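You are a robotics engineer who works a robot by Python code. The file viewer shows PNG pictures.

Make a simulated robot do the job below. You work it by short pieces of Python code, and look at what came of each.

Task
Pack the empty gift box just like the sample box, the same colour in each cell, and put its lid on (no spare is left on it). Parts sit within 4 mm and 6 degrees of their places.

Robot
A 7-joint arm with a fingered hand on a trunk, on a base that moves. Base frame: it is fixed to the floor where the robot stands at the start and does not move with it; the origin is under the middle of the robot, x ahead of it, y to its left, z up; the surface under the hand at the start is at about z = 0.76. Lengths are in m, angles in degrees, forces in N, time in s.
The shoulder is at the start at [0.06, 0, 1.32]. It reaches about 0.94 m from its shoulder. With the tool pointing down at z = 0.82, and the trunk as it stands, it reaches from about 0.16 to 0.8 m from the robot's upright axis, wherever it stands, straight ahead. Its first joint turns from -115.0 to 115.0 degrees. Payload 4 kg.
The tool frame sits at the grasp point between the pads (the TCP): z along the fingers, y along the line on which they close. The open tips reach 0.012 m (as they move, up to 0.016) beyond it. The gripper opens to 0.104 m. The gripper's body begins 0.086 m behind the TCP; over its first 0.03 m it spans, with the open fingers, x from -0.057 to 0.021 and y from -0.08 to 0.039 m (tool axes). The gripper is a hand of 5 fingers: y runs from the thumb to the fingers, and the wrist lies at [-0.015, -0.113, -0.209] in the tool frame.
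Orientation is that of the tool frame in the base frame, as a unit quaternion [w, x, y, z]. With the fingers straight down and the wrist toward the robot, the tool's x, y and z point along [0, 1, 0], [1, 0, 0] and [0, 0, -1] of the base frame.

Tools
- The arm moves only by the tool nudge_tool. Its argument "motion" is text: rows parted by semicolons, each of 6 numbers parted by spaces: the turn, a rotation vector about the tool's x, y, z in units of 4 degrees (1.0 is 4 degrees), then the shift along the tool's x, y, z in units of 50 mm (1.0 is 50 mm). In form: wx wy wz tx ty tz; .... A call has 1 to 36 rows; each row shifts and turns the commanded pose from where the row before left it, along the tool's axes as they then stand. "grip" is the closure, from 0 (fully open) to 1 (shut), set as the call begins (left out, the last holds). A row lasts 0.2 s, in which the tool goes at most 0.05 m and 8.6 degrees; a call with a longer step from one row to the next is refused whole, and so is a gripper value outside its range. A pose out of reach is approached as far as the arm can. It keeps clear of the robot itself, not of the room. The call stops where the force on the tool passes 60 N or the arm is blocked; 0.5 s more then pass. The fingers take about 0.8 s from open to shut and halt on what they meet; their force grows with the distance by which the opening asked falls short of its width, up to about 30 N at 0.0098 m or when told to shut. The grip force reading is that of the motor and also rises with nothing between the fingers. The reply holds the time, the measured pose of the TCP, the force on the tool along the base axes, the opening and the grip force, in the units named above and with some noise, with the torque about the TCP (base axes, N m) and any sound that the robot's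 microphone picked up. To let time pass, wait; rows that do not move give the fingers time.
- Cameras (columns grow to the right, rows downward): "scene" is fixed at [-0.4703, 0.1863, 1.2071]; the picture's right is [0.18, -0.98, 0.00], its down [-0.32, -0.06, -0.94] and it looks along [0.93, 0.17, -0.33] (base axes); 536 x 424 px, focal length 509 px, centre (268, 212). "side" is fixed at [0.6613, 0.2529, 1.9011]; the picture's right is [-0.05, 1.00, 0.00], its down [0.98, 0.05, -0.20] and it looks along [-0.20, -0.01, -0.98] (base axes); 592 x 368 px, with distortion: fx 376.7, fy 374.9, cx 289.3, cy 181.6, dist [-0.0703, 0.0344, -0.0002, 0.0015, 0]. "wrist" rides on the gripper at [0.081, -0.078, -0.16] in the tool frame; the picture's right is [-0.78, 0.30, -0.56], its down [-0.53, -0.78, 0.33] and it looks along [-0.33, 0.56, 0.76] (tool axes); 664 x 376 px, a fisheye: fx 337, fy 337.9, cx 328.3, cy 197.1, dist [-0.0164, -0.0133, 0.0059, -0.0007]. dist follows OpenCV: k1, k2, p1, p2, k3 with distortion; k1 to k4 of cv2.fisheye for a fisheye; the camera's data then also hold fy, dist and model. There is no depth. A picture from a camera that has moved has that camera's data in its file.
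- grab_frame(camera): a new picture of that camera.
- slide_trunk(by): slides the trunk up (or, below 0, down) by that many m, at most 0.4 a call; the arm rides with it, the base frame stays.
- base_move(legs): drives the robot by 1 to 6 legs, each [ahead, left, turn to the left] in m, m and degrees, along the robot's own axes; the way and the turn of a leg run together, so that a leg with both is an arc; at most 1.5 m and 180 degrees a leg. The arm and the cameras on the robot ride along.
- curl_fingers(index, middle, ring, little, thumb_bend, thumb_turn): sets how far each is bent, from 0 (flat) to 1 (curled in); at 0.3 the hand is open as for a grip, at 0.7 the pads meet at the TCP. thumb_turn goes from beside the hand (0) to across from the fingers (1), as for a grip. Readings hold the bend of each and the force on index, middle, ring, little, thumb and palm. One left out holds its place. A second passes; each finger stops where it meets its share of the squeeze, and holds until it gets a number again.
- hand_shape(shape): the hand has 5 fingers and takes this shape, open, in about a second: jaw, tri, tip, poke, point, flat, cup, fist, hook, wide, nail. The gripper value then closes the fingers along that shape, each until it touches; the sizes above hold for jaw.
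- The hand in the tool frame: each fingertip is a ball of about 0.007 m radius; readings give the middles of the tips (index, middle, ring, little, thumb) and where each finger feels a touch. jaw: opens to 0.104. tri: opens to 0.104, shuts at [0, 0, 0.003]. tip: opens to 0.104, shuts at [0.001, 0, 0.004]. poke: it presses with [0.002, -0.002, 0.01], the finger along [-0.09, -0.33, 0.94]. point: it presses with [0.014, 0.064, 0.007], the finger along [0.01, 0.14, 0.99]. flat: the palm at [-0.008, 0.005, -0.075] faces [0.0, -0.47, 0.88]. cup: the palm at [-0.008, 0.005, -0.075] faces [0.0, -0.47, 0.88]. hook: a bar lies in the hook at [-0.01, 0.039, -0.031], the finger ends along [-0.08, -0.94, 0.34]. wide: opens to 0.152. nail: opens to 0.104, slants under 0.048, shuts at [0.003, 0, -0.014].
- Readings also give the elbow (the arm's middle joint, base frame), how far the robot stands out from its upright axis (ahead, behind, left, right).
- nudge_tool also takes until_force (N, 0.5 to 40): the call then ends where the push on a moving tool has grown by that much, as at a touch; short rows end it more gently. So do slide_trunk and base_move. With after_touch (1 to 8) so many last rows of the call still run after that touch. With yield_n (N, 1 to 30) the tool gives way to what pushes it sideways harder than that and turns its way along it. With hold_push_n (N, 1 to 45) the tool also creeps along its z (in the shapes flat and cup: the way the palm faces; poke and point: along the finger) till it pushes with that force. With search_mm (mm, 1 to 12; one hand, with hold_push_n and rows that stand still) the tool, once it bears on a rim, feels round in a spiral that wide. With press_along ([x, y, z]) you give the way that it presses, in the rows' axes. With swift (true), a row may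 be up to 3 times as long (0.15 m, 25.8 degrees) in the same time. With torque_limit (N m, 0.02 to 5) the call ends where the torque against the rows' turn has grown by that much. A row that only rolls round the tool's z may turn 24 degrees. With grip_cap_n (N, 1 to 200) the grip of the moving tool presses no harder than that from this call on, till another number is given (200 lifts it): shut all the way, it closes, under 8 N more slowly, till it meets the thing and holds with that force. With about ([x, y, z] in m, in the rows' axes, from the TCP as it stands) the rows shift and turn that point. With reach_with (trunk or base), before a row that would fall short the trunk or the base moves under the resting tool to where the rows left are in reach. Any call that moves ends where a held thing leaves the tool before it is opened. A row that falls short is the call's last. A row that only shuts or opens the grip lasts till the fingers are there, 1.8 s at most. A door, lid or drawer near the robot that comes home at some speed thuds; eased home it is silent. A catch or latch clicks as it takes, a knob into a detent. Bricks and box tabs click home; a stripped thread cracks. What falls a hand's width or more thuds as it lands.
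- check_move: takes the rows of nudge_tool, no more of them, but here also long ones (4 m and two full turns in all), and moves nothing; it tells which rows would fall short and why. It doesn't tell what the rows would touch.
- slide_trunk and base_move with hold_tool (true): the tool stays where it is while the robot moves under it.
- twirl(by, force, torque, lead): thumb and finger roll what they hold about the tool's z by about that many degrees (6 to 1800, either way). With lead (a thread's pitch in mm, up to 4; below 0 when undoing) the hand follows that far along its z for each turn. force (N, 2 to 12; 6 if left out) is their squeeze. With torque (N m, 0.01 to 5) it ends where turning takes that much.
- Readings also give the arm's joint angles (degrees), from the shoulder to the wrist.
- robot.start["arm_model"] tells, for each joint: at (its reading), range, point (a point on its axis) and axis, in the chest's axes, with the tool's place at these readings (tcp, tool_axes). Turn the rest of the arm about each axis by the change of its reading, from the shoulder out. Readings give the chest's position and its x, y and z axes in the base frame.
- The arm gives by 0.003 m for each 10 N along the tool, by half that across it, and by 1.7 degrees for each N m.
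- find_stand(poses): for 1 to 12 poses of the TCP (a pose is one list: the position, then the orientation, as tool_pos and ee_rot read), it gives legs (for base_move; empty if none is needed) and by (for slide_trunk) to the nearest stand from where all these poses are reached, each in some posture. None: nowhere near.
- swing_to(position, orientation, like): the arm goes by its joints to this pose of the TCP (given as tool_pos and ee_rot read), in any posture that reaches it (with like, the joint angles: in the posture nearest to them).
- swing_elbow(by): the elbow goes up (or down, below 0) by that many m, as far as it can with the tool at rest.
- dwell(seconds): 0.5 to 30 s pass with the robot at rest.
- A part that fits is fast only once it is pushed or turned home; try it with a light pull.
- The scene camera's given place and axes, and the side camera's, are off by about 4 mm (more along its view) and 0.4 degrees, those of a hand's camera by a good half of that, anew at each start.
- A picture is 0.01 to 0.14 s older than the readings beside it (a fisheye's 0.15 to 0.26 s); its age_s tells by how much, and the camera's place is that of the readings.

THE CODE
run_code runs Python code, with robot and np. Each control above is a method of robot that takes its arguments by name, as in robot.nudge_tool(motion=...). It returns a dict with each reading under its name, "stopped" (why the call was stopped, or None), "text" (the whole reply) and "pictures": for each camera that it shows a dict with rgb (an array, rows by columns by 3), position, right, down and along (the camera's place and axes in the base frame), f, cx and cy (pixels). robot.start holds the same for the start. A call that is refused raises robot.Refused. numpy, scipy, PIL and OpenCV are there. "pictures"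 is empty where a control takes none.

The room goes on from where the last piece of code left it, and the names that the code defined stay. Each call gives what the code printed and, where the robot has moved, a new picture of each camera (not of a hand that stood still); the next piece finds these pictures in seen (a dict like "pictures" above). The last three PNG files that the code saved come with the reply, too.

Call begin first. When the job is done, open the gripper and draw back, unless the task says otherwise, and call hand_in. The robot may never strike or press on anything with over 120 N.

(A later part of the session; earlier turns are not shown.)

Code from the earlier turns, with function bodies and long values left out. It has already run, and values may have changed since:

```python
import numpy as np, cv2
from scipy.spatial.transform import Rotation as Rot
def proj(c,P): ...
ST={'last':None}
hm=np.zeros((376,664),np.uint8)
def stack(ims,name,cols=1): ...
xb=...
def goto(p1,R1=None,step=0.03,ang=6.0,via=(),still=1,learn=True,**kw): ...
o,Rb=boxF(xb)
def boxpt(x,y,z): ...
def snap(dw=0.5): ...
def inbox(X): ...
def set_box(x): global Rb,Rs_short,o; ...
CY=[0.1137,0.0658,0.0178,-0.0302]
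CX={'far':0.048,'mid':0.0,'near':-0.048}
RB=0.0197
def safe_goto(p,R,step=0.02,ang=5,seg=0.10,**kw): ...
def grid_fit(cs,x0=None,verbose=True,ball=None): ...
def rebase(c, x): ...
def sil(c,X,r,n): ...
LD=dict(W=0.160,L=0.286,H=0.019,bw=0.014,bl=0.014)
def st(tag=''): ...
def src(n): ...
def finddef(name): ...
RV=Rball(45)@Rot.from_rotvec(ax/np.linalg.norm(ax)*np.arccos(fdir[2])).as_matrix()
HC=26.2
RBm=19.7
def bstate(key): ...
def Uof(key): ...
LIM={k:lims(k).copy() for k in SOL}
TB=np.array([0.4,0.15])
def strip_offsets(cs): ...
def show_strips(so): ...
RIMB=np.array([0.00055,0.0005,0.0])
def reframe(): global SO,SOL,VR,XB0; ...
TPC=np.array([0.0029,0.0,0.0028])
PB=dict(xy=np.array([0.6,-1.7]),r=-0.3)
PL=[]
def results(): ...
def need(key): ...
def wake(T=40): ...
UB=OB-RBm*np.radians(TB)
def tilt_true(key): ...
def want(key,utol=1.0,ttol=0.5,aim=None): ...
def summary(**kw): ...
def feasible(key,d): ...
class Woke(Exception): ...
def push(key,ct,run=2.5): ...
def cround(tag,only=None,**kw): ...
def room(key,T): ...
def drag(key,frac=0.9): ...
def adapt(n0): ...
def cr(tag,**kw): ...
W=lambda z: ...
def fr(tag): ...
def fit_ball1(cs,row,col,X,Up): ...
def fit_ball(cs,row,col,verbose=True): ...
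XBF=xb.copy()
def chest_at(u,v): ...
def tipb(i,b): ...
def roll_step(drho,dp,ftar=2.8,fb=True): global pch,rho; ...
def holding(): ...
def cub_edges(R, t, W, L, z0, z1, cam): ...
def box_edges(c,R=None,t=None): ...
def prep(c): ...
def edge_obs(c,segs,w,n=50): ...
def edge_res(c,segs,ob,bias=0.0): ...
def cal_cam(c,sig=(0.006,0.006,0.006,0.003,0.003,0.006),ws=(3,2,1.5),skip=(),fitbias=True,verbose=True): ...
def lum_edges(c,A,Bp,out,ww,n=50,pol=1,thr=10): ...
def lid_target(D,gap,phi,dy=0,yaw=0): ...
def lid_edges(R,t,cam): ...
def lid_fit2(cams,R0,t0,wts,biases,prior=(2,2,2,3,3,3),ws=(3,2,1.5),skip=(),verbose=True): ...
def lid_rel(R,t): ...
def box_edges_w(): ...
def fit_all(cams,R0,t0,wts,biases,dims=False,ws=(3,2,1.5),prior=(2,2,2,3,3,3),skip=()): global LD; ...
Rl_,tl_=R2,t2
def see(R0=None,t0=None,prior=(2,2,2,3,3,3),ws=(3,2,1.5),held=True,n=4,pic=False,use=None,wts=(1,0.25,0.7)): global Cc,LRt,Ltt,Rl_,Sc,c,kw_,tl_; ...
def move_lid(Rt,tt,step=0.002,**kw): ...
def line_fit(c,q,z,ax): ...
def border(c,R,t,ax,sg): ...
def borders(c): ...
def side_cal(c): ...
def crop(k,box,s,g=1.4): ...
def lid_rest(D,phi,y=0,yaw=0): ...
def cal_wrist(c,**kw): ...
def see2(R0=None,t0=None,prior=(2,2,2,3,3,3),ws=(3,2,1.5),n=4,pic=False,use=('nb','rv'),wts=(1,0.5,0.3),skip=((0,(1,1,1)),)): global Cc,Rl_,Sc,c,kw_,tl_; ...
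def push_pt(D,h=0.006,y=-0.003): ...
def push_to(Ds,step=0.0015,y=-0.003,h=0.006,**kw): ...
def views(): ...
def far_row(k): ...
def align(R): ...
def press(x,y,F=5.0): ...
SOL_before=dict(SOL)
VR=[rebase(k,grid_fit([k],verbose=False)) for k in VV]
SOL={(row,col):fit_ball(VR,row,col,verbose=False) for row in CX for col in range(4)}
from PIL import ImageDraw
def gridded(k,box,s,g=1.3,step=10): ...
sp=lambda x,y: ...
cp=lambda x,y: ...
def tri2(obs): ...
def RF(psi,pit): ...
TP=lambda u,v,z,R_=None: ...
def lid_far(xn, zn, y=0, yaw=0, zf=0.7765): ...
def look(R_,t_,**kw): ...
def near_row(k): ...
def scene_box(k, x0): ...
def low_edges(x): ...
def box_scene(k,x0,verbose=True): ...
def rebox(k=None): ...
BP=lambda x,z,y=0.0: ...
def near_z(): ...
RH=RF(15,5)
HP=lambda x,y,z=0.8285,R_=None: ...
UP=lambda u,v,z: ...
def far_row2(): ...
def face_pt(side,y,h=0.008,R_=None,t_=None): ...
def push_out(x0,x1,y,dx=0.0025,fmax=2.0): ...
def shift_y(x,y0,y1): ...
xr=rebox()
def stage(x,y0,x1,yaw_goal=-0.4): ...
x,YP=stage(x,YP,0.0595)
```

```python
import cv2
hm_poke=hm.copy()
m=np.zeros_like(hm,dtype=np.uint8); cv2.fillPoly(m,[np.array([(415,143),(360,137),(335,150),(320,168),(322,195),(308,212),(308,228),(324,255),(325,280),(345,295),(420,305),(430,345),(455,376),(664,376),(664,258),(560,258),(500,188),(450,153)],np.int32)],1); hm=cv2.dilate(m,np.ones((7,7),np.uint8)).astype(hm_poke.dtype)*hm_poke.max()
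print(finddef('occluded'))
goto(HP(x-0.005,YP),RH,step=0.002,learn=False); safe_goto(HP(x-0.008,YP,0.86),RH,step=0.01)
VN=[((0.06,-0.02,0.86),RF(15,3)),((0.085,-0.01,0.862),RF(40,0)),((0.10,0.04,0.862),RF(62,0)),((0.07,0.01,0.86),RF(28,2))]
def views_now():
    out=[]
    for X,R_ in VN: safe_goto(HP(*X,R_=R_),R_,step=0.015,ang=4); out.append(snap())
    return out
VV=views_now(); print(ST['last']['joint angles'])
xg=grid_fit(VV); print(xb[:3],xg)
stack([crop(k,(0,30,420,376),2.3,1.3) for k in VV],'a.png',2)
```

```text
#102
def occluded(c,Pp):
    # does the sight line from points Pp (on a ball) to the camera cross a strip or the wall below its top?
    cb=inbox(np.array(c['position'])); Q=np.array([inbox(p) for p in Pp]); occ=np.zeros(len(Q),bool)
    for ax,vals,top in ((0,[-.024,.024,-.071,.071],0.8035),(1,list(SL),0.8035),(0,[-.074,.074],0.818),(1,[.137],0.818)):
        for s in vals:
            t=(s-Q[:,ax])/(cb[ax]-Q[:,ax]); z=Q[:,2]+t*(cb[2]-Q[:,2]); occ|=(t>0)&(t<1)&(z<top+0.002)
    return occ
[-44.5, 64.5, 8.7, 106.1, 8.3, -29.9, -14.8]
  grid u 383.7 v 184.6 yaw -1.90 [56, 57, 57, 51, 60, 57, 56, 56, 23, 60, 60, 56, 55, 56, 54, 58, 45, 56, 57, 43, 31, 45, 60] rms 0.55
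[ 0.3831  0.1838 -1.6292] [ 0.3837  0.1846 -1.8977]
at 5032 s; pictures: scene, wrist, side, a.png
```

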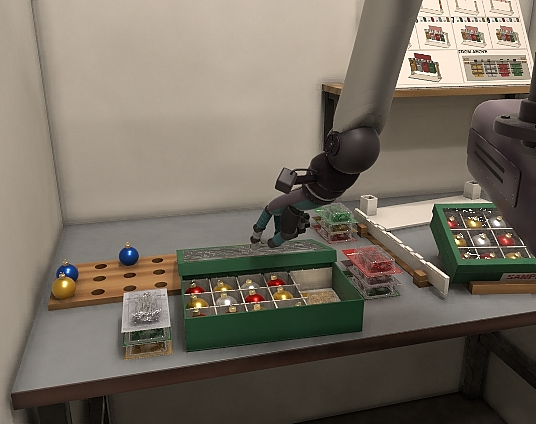

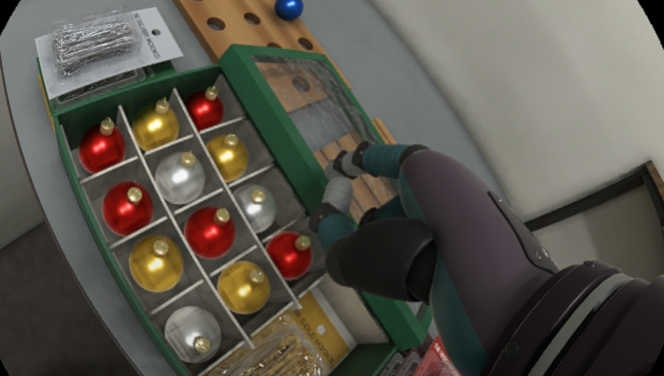

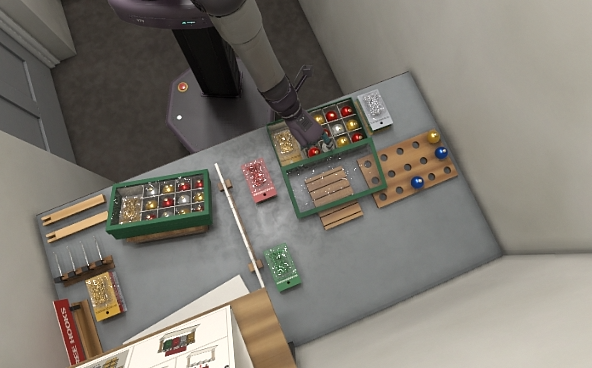

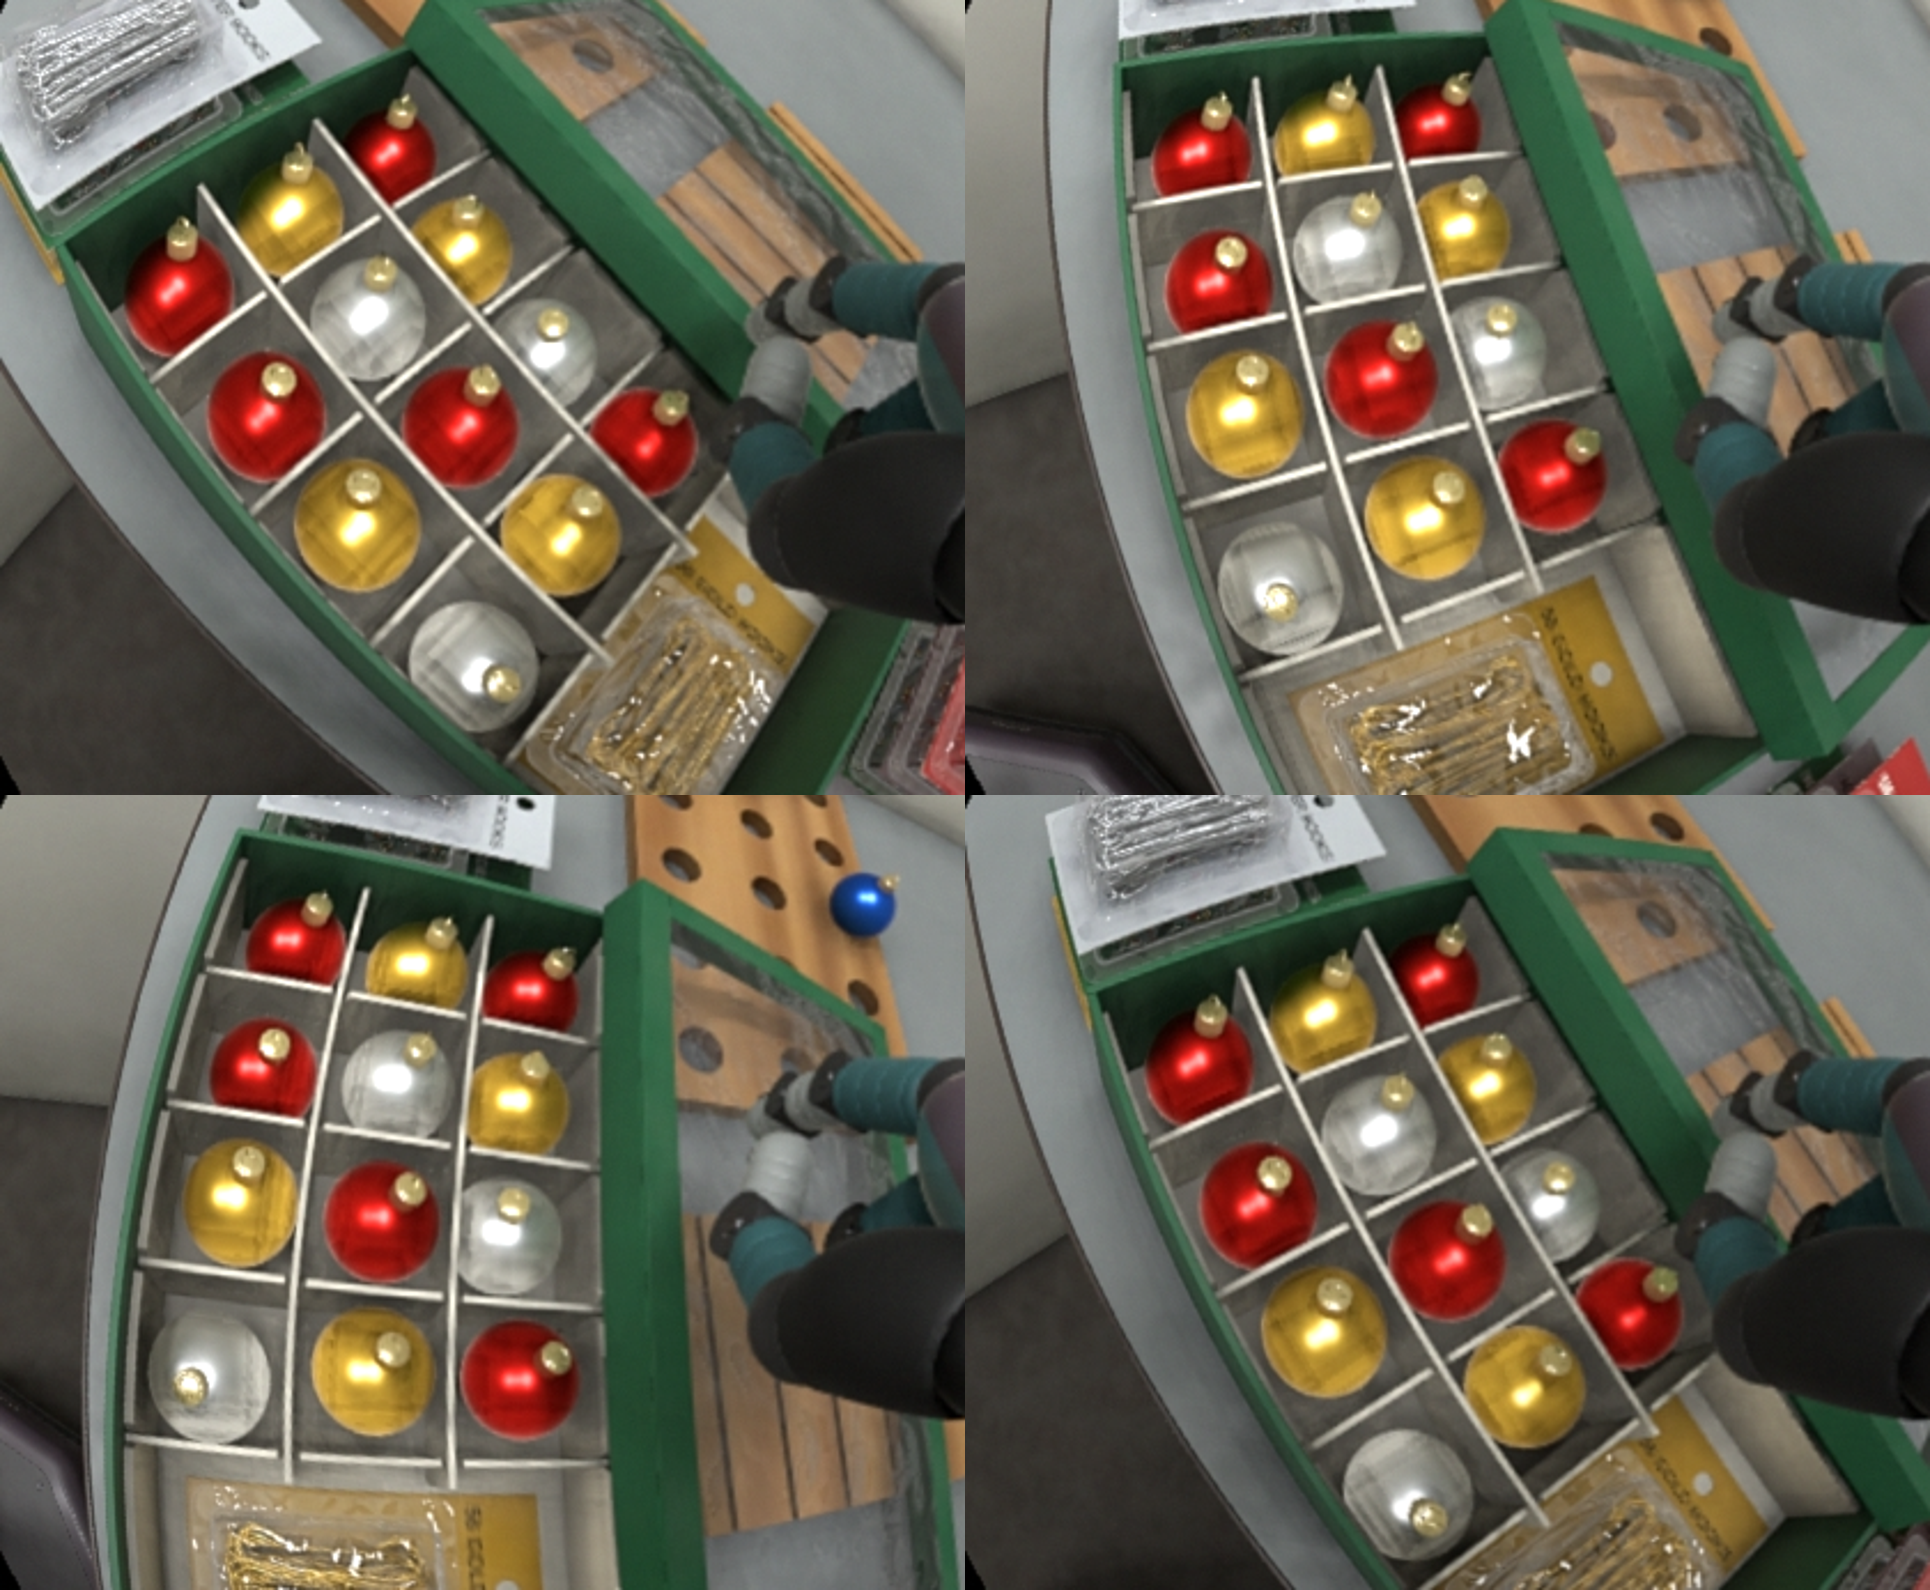

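```python
s_=finddef('box_fit').split('\n',1)[1].replace('def box_fit(','def box_fit3(').replace("if s*cp[0]<W-0.005: segs","if s==1: pass\n            elif s*cp[0]<W-0.005: segs").replace("F(W,s*L,z),s*R[:,1]","F(0.06,s*L,z),s*R[:,1]").replace("F(W,s*(L-.003),z)","F(0.06,s*(L-.003),z)")
exec(s_)
XS_now=xb.copy()
def solve(VV,first=False):
    global VR,SOL,SO,XB1
    xg=grid_fit(VV,verbose=False); set_box(xg); VR=[rebase(k,grid_fit([k],verbose=False)) for k in VV]
    xr=box_fit3(VR,xb[:3],verbose=first)-RIMB; print('  rim frame',(xr*[1000,1000,1]).round(2),'grid-rim',((xg-xr)*[1000,1000,1]).round(2),'scene',(XS_now[:3]*[1000,1000,1]).round(2))
    if first: XB1=(xr+XS_now[:3])/2
    prev={k:(inbox0(SOL[k][0]),RB0.T@SOL[k][1]) for k in SOL}
    set_box(XB1); VR=[rebase(k,xr) for k in VR]; SOL={k:(boxpt(*prev[k][0]),Rb@prev[k][1]) for k in prev}
    SOL={(row,col):fit_ball(VR,row,col,verbose=False) for row in CX for col in range(4)}; SO=strip_offsets(VR); keep_frame()
    for (row,c_) in SOL:
        xl=-2.65 if row=='near' else -2.7+SO[('x',1 if row=='far' else -1,c_)]; xh=3.35 if row=='far' else 3.6+SO[('x',1 if row=='mid' else -1,c_)]
        yh=3.1 if c_==0 else 3.1+SO[('y',c_-1,row)]; yl=-2.9+SO[('y',c_,row)]; L=np.array([[xl,xh],[yl,yh]]); LIM[(row,c_)]=np.where(np.isnan(L),LIM[(row,c_)],L)
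    table()
def keep_frame():
    global o0,RB0
    o0=o.copy(); RB0=Rb.copy()
inbox0=lambda X:RB0.T@(X-o0)
def table():
    for row in CX: print('  %-4s'%row,' | '.join('o %4.1f %4.1f t %5.1f %5.1f U %4.1f %4.1f'%(*bstate((row,c_))[0],*tilt_true((row,c_)),*(Uof((row,c_))-UB)) for c_ in range(4)))
set_box(XBF); SOL=dict(SOL_before); keep_frame(); set_box(XS_now)
solve(VV,True); show_strips(SO)
def overlay(name='a.png',idx=(1,2)):
    ims=[]
    for i in idx:
        k=VR[i]; s=2.7; box=(20,30,350,376); im=crop(k,box,s,1.3); d=ImageDraw.Draw(im); t=np.linspace(0,2*np.pi,24)[:,None]; e=np.cos(t)*[1,0,0]+np.sin(t)*[0,1,0]
        for key,(X,dv) in SOL.items():
            for Pp in (sil(k,X,RB,48)[0],X+dv*0.0262+e*0.0048):
                for q in proj(k,Pp): xx,yy=(q[0]-box[0]+.5)*s,(q[1]-box[1]+.5)*s; d.ellipse([xx-1,yy-1,xx+1,yy+1],fill=(0,255,255))
        ims.append(im)
    stack(ims,name,2)
overlay()
```

```text
box u 383.8 v 184.1 yaw -1.58 [13, 21, 9, 17, 33, 11, 34, 20, 21] rms 0.35
  rim frame [383.27 183.59  -1.58] grid-rim [ 0.39  1.01 -0.31] scene [383.15 183.8   -1.63]
  far  o  3.2  4.1 t   6.6   5.7 U  0.4  1.7 | o  0.3  4.0 t  -3.8   8.5 U  1.2  0.7 | o -2.3  4.0 t  -9.8   6.1 U  0.6  1.6 | o  3.5  4.1 t   6.9   8.5 U  0.7  0.8
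  mid  o  4.7  3.6 t   7.4   9.0 U  1.7  0.2 | o  4.0  3.9 t   5.7   6.0 U  1.6  1.5 | o  3.4  4.0 t   9.9   7.0 U -0.5  1.2 | o  2.5  4.0 t   6.0   8.0 U  0.0  0.8
  near o  4.1  3.7 t  11.3   7.5 U -0.2  0.7 | o  3.4  0.2 t   7.5  -3.1 U  0.3  0.9 | o  2.8  4.0 t   6.3   9.2 U  0.2  0.5 | o -2.5 -2.7 t  -7.3 -11.7 U -0.5  1.0
  long +1 [2.1, 1.4, 0.5, -0.0]
  long -1 [1.3, 0.7, 0.2, -0.4]
  short 0 [1.2, 1.2, 1.2]
  short 1 [1.2, 1.1, 1.1]
  short 2 [1.2, 1.1, 1.1]
  short 3 [0.4, 0.3, 0.2]
at 5032 s; pictures: a.png
```

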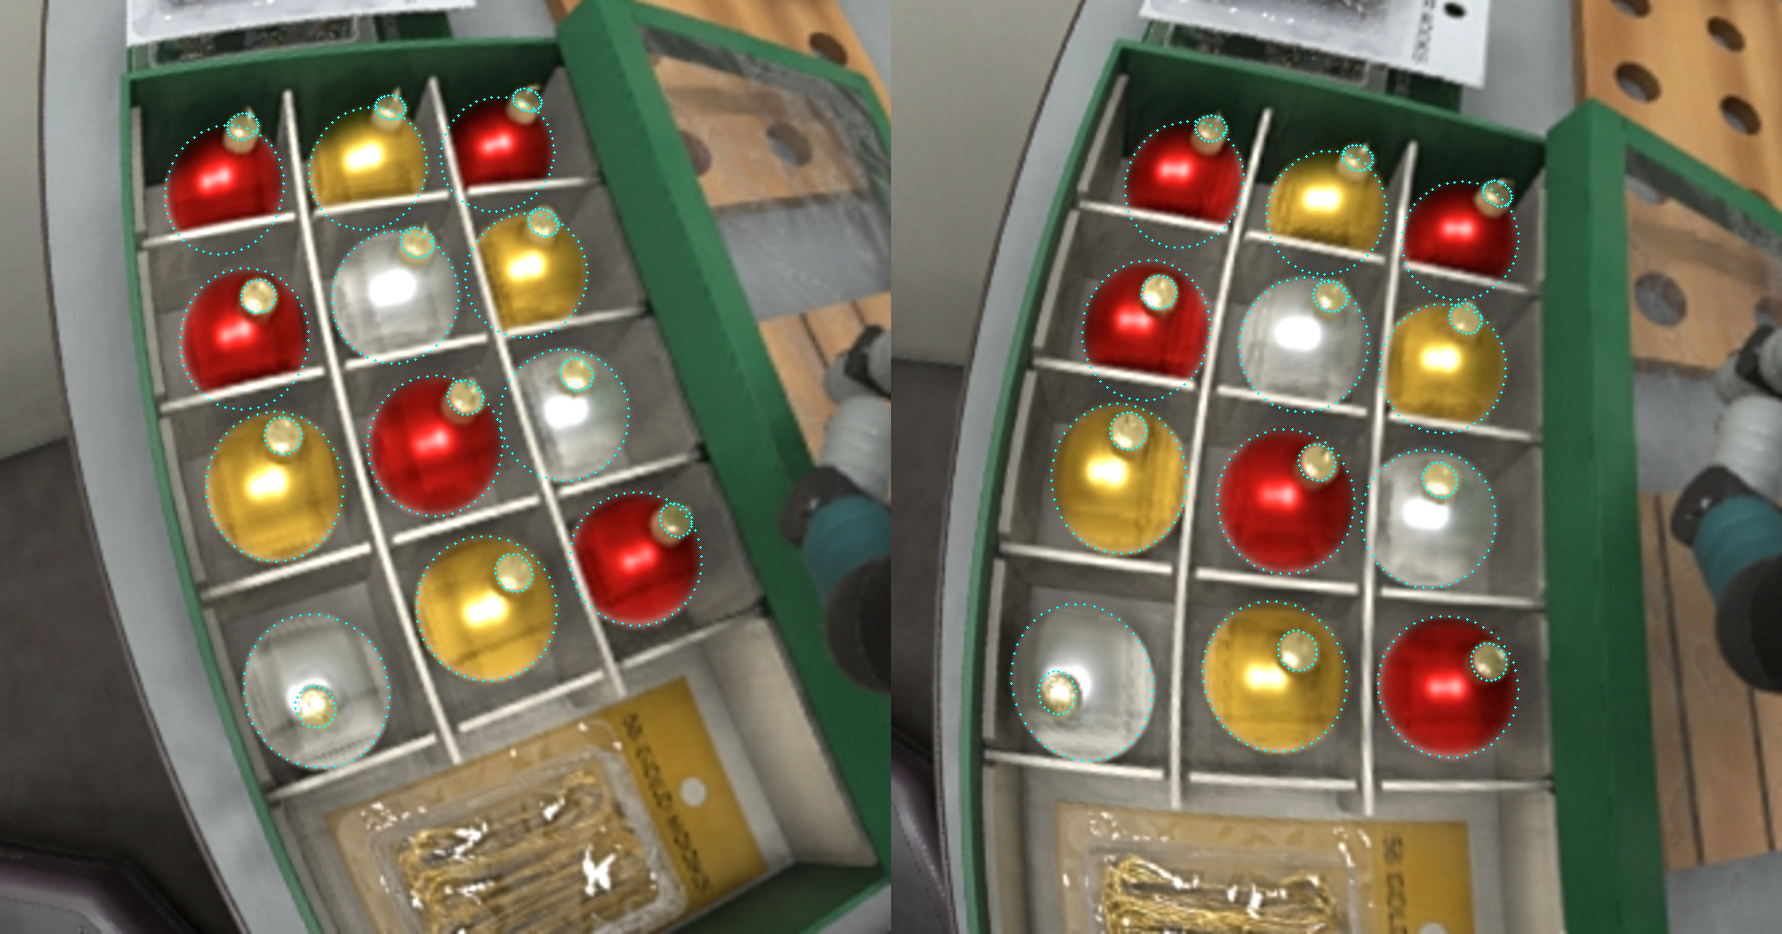

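```python
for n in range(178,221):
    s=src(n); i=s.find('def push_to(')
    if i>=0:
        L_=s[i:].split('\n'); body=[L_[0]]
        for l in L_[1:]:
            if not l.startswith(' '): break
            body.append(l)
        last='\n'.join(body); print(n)
print(last); print(CY,PB); print(finddef('push')); print(finddef('lims'))
```

```text
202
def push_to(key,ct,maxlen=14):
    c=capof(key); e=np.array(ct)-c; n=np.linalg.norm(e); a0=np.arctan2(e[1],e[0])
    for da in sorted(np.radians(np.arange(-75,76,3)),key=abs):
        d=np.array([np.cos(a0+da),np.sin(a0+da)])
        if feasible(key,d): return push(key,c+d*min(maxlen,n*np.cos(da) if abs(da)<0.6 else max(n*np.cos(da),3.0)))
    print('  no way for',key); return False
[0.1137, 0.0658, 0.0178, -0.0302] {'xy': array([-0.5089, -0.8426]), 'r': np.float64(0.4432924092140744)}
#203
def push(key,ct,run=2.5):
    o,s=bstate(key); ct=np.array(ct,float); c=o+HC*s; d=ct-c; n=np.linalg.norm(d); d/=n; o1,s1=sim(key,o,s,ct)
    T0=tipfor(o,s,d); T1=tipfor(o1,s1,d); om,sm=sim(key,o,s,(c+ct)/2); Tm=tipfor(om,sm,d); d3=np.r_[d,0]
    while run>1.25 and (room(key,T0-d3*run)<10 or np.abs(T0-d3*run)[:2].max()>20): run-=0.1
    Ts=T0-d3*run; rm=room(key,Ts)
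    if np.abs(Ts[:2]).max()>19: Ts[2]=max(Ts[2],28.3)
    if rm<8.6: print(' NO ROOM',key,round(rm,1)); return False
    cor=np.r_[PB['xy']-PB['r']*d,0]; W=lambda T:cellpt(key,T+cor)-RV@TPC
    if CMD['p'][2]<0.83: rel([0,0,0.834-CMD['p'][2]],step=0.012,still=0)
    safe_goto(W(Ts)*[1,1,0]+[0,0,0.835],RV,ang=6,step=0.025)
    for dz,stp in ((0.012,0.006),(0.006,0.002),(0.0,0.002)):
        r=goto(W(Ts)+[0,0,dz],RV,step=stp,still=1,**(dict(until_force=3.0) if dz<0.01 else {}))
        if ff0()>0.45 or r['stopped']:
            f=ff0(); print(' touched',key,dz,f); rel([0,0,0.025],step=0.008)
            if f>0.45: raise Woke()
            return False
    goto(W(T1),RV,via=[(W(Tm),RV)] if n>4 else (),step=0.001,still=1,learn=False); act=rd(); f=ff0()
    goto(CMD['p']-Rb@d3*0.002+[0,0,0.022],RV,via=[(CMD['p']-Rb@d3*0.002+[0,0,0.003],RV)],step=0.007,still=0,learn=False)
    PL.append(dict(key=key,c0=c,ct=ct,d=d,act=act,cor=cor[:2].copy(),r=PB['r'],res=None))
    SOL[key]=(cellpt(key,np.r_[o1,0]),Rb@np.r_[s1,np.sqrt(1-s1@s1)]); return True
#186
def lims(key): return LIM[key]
at 5032 s; pictures: none, as the robot has not moved
```

```python
RV_old,TPC_old,PB_old=RV,TPC,dict(PB)
safe_goto(HP(0.052,0.005,0.86),RH,step=0.015); safe_goto(HP(0.054,0.005),RH,step=0.008)
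x,f=push_out(0.056,0.0635,0.005,fmax=0.7); goto(HP(x-0.006,0.005),RH,step=0.002,learn=False); safe_goto(HP(x-0.008,0.005,0.86),RH,step=0.01)
look(*lid_far(x+0.0075,0,0,0,zf=0.7785),wts=(1,0.7,0.0),use=('nb',)); XN=inbox(tl_+Rl_@np.array([-LD['W']/2,0,-LD['H']]))[0]*1000
RV=RF(30,0); TPC=np.array(ST['last']['fingertips'][0]); print(TPC); PB['xy']=np.array([0.,0.]); PB['r']=0.3
def room(key,T):
    x=CX[key[0]]*1000+T[0]; y=CY[key[1]]*1000+T[1]; return min(min(74,XN)-x-2.3,74+x-1.5,137-y-2.3)
exec(last.replace('def push_to(','def push_cap('))
def upright(key): return Uof(key)+(RBm+HC)*np.radians(TB)
n0=len(PL)
drag(('far',0),0.8); drag(('far',3),0.8)
for k in (('mid',2),('mid',1),('near',2)): print(k,push_cap(k,upright(k)))
VV=views_now(); solve(VV); results(); overlay()
```

```text
58.5:0.1 61.0:0.3 63.5:0.2
  wrist [0.02 0.03 0.02] [-0.8 -0.  -0.1] nb:15/-0.02
     01-1:10/0.00 0-11:17/-0.01 111:29/-0.01 211:8/0.04 2-1-1:8/-0.32 w0-1:47/-0.02
     011:35/-0.02 0-1-1:35/0.01 111:16/0.85 1-1-1:25/0.44 21-1:8/-0.22 2-11:8/0.27 w0-1:6/0.10 w1-1:28/-0.81
     011:44/0.41 111:30/-0.29 2-11:15/0.94 w0-1:27/0.41
  lid: D -147.3 gap -38.8  y far -0.6 near -0.8  roll 0.20 slope 14.25 yaw 0.07  near z 0.9
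   dims [ 0. -0.  0.]
   near skirt x 71.7
[ 0.0141  0.0634 -0.0001]
  drag ('far', 0) dz 0.0 1.6 3.9
  drag ('far', 3) dz 0.5 0.4 1.2
('mid', 2) True
('mid', 1) True
('near', 2) True
  rim frame [383.27 183.57  -1.56] grid-rim [ 0.37  1.13 -0.31] scene [383.15 183.8   -1.63]
  far  o  1.4  2.5 t  -0.3  -1.1 U  1.1  2.6 | o  0.0  4.2 t  -3.2   8.5 U  0.7  0.9 | o -2.5  4.2 t  -9.8   5.9 U  0.4  1.8 | o  1.3  1.5 t   0.5   1.2 U  0.7  0.7
  mid  o  4.7  3.8 t   7.4   9.1 U  1.8  0.4 | o  1.3  1.5 t  -0.5   0.1 U  1.1  1.1 | o  0.5  1.1 t   2.5  -1.3 U -0.8  1.2 | o  2.5  4.0 t   5.7   8.1 U  0.0  0.9
  near o  4.1  3.9 t  11.6   7.3 U -0.4  1.0 | o  3.4  0.2 t   7.5  -3.0 U  0.4  0.9 | o  0.5  0.6 t   0.3   0.4 U -0.0  0.2 | o -2.6 -2.5 t  -7.2 -12.0 U -0.5  1.2
   m2 d-145 n9.7 e-0.7 r0.1 | m1 d-133 n6.6 e0.8 r1.6 | n2 d-124 n8.9 e0.0 r0.5
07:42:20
at 5098 s; pictures: scene, wrist, side, b.png, a.png
```

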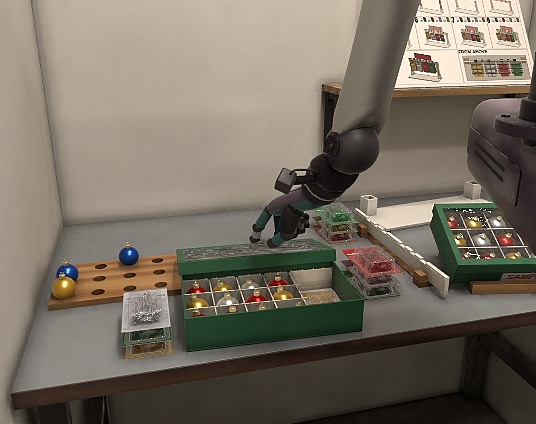

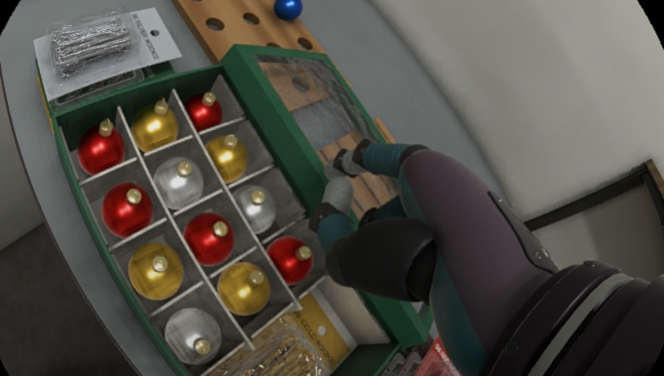

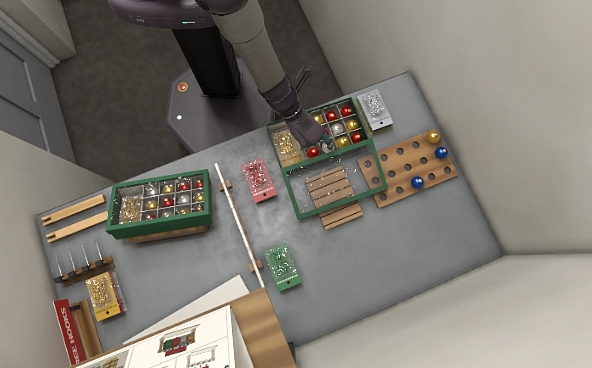

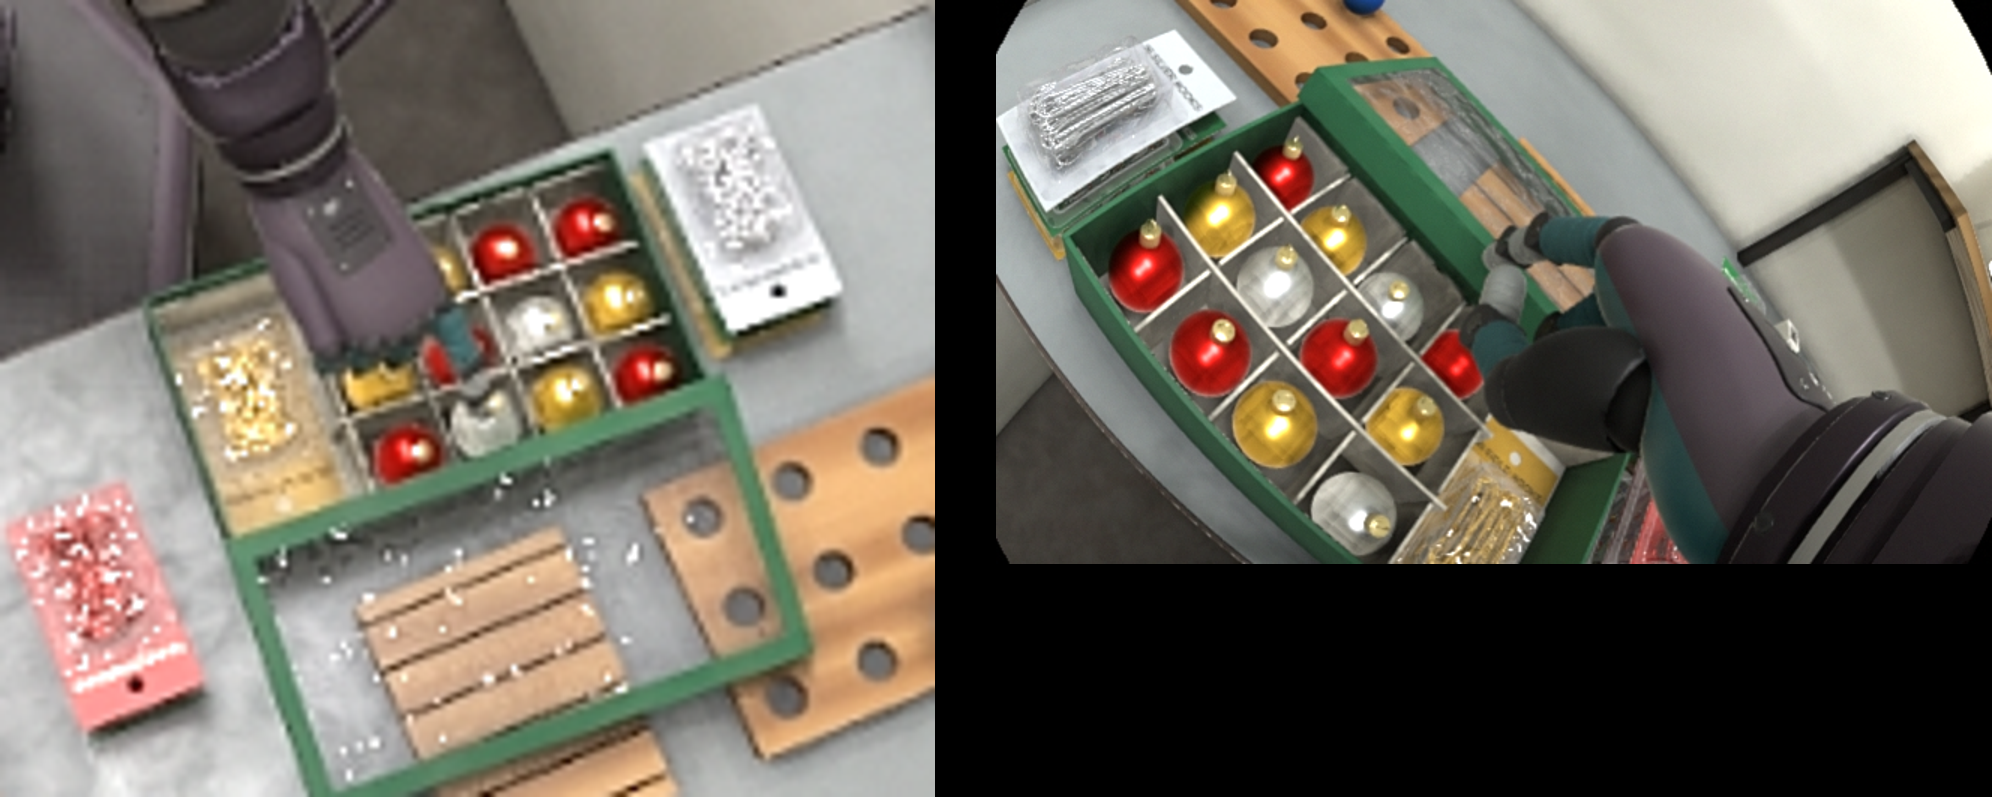

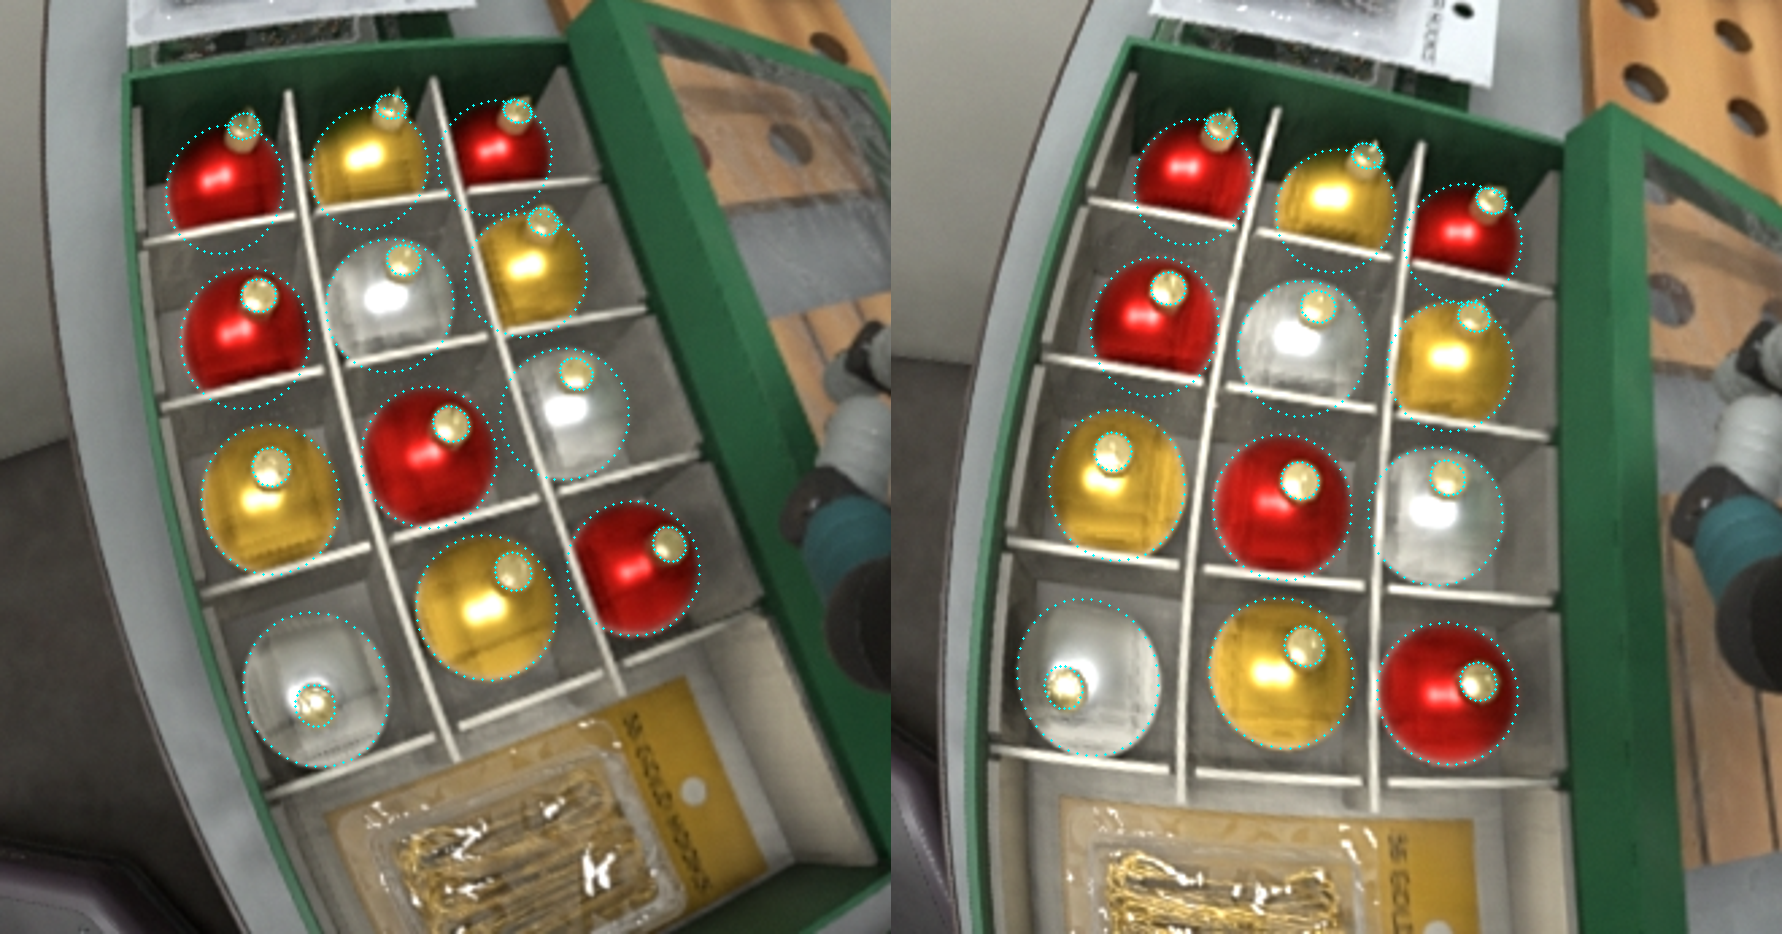

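```python
drag(('mid',0),0.8); drag(('near',0),0.8)
for k in (('near',3),('far',1),('far',2),('near',1),('mid',3)): print(k,push_cap(k,upright(k)))
VV=views_now(); solve(VV); results(); overlay()
```

```text
drag ('mid', 0) dz 0.5 1.5 1.8
  drag ('near', 0) dz 0.0 1.0 1.9
('near', 3) True
('far', 1) True
('far', 2) True
('near', 1) True
('mid', 3) True
  rim frame [383.72 183.67  -1.28] grid-rim [ 0.33  1.13 -0.32] scene [383.15 183.8   -1.63]
  far  o  1.4  2.4 t  -0.1  -0.7 U  1.0  2.3 | o  2.0  1.4 t   2.8   1.2 U  0.6  0.7 | o  0.6  3.7 t  -1.2   5.0 U  0.5  1.6 | o  1.2  1.4 t   0.7   1.3 U  0.5  0.6
  mid  o  2.7  0.6 t   1.6   0.7 U  1.7  0.0 | o  1.4  1.6 t  -0.7  -0.2 U  1.2  1.3 | o  0.5  1.1 t   2.4  -1.2 U -0.8  1.1 | o  1.4  0.8 t   3.4  -1.0 U -0.2  0.8
  near o  1.1  2.0 t   2.9   3.5 U -0.4  0.4 | o  0.3  1.9 t  -1.4   2.2 U  0.3  0.8 | o  0.5  0.6 t   0.4   0.4 U -0.1  0.1 | o  1.6 -1.2 t   3.9  -8.6 U -0.2  1.4
   n3 d59 n11.2 e-4.0 r-1.6 | f1 d-69 n7.2 e0.1 r-0.5 | f2 d-31 n9.1 e-2.7 r-1.4 | n1 d158 n6.5 e1.7 r1.2 | m3 d-125 n8.0 e-0.7 r-0.9
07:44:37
at 5176 s; pictures: scene, wrist, side, a.png
```

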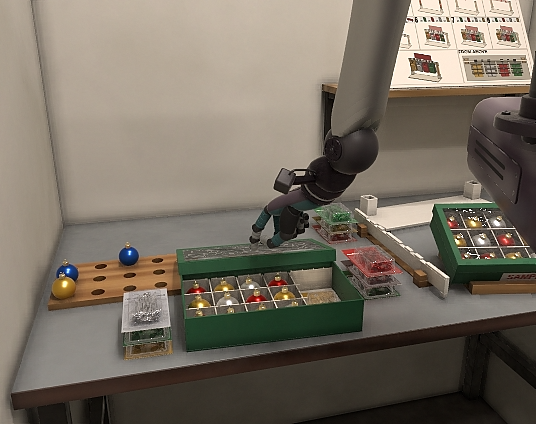

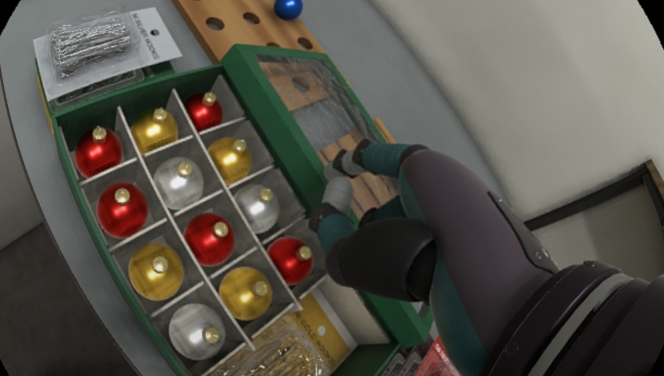

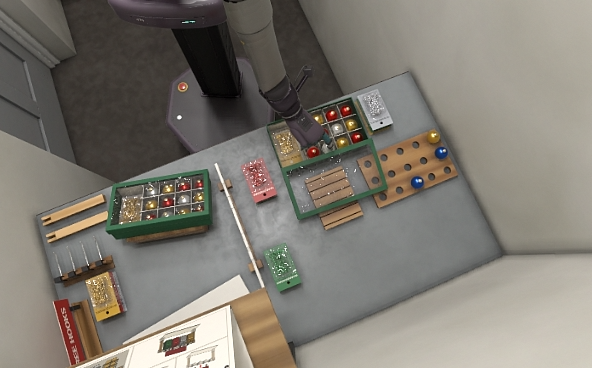

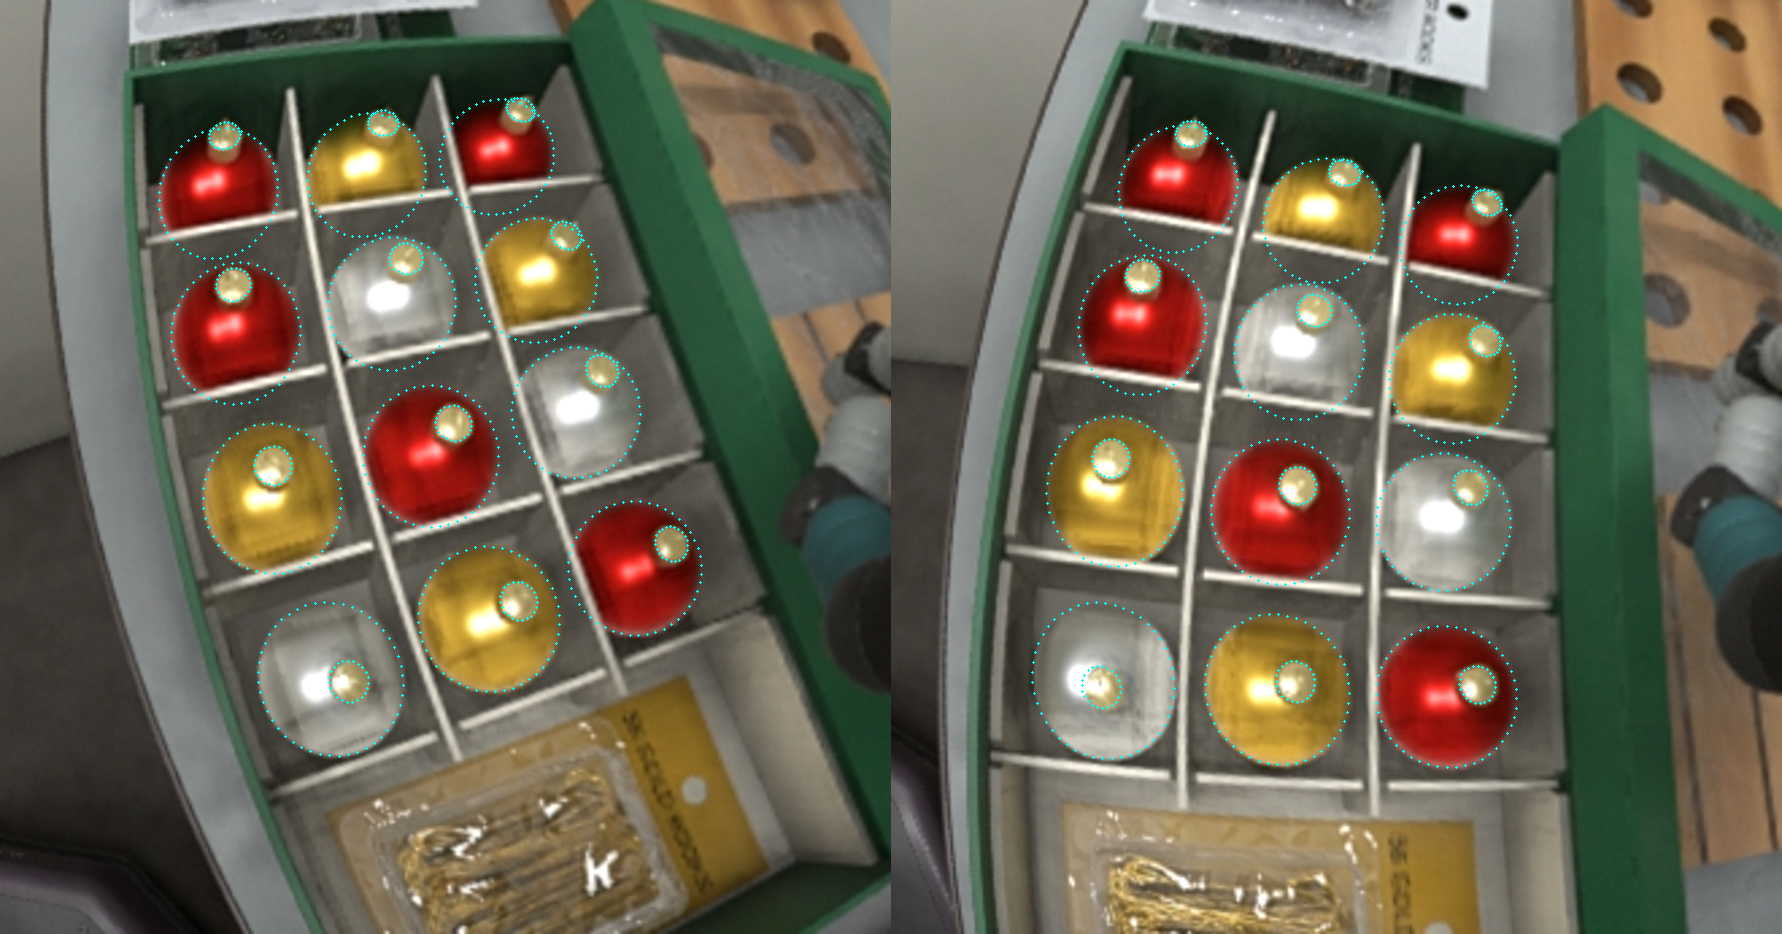

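```python
PB['xy']=np.array([0.8,-0.4])
def rnd(tol=2.0):
    global VV
    n0=len(PL)
    for k in sorted(SOL,key=lambda k:(k[1],k[0])):
        if np.linalg.norm(tilt_true(k))>tol:
            ok=push_cap(k,upright(k))
    VV=views_now(); solve(VV); results(); adapt(n0)
rnd(2.0); overlay()
```

```text
rim frame [383.87 183.35  -1.52] grid-rim [ 0.39  1.04 -0.31] scene [383.15 183.8   -1.63]
  far  o  1.4  2.4 t  -0.2  -1.2 U  1.1  2.5 | o  1.2  0.3 t   0.5  -1.3 U  0.6  0.4 | o  1.8  1.6 t   1.8   0.2 U  0.7  1.2 | o  1.4  1.3 t   0.4   1.3 U  0.8  0.5
  mid  o  2.7  0.5 t   1.7   0.5 U  1.7 -0.0 | o  1.4  1.5 t  -0.6  -0.1 U  1.1  1.1 | o -0.4  1.7 t  -0.3   0.7 U -0.7  1.1 | o -0.1  1.6 t  -0.9   1.3 U -0.2  0.8
  near o -0.3  0.5 t  -0.6   0.1 U -0.5  0.1 | o  0.7  1.3 t  -0.5   1.1 U  0.4  0.6 | o  0.6  0.5 t   0.2   0.5 U  0.0 -0.0 | o  0.2  2.0 t   0.1  -0.1 U -0.3  1.6
   n0 d-138 n3.6 e0.6 r-0.1 | f1 d-133 n2.2 e0.7 r-0.8 | n1 d-58 n2.1 e-0.7 r0.1 | f2 d-76 n4.1 e0.6 r0.3 | m2 d154 n2.1 e0.4 r0.4 | m3 d163 n2.9 e1.0 r0.5 | n3 d114 n7.6 e0.2 r0.6
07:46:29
  PB [ 1.21 -0.35] 0.4
at 5245 s; pictures: scene, wrist, side, a.png
```

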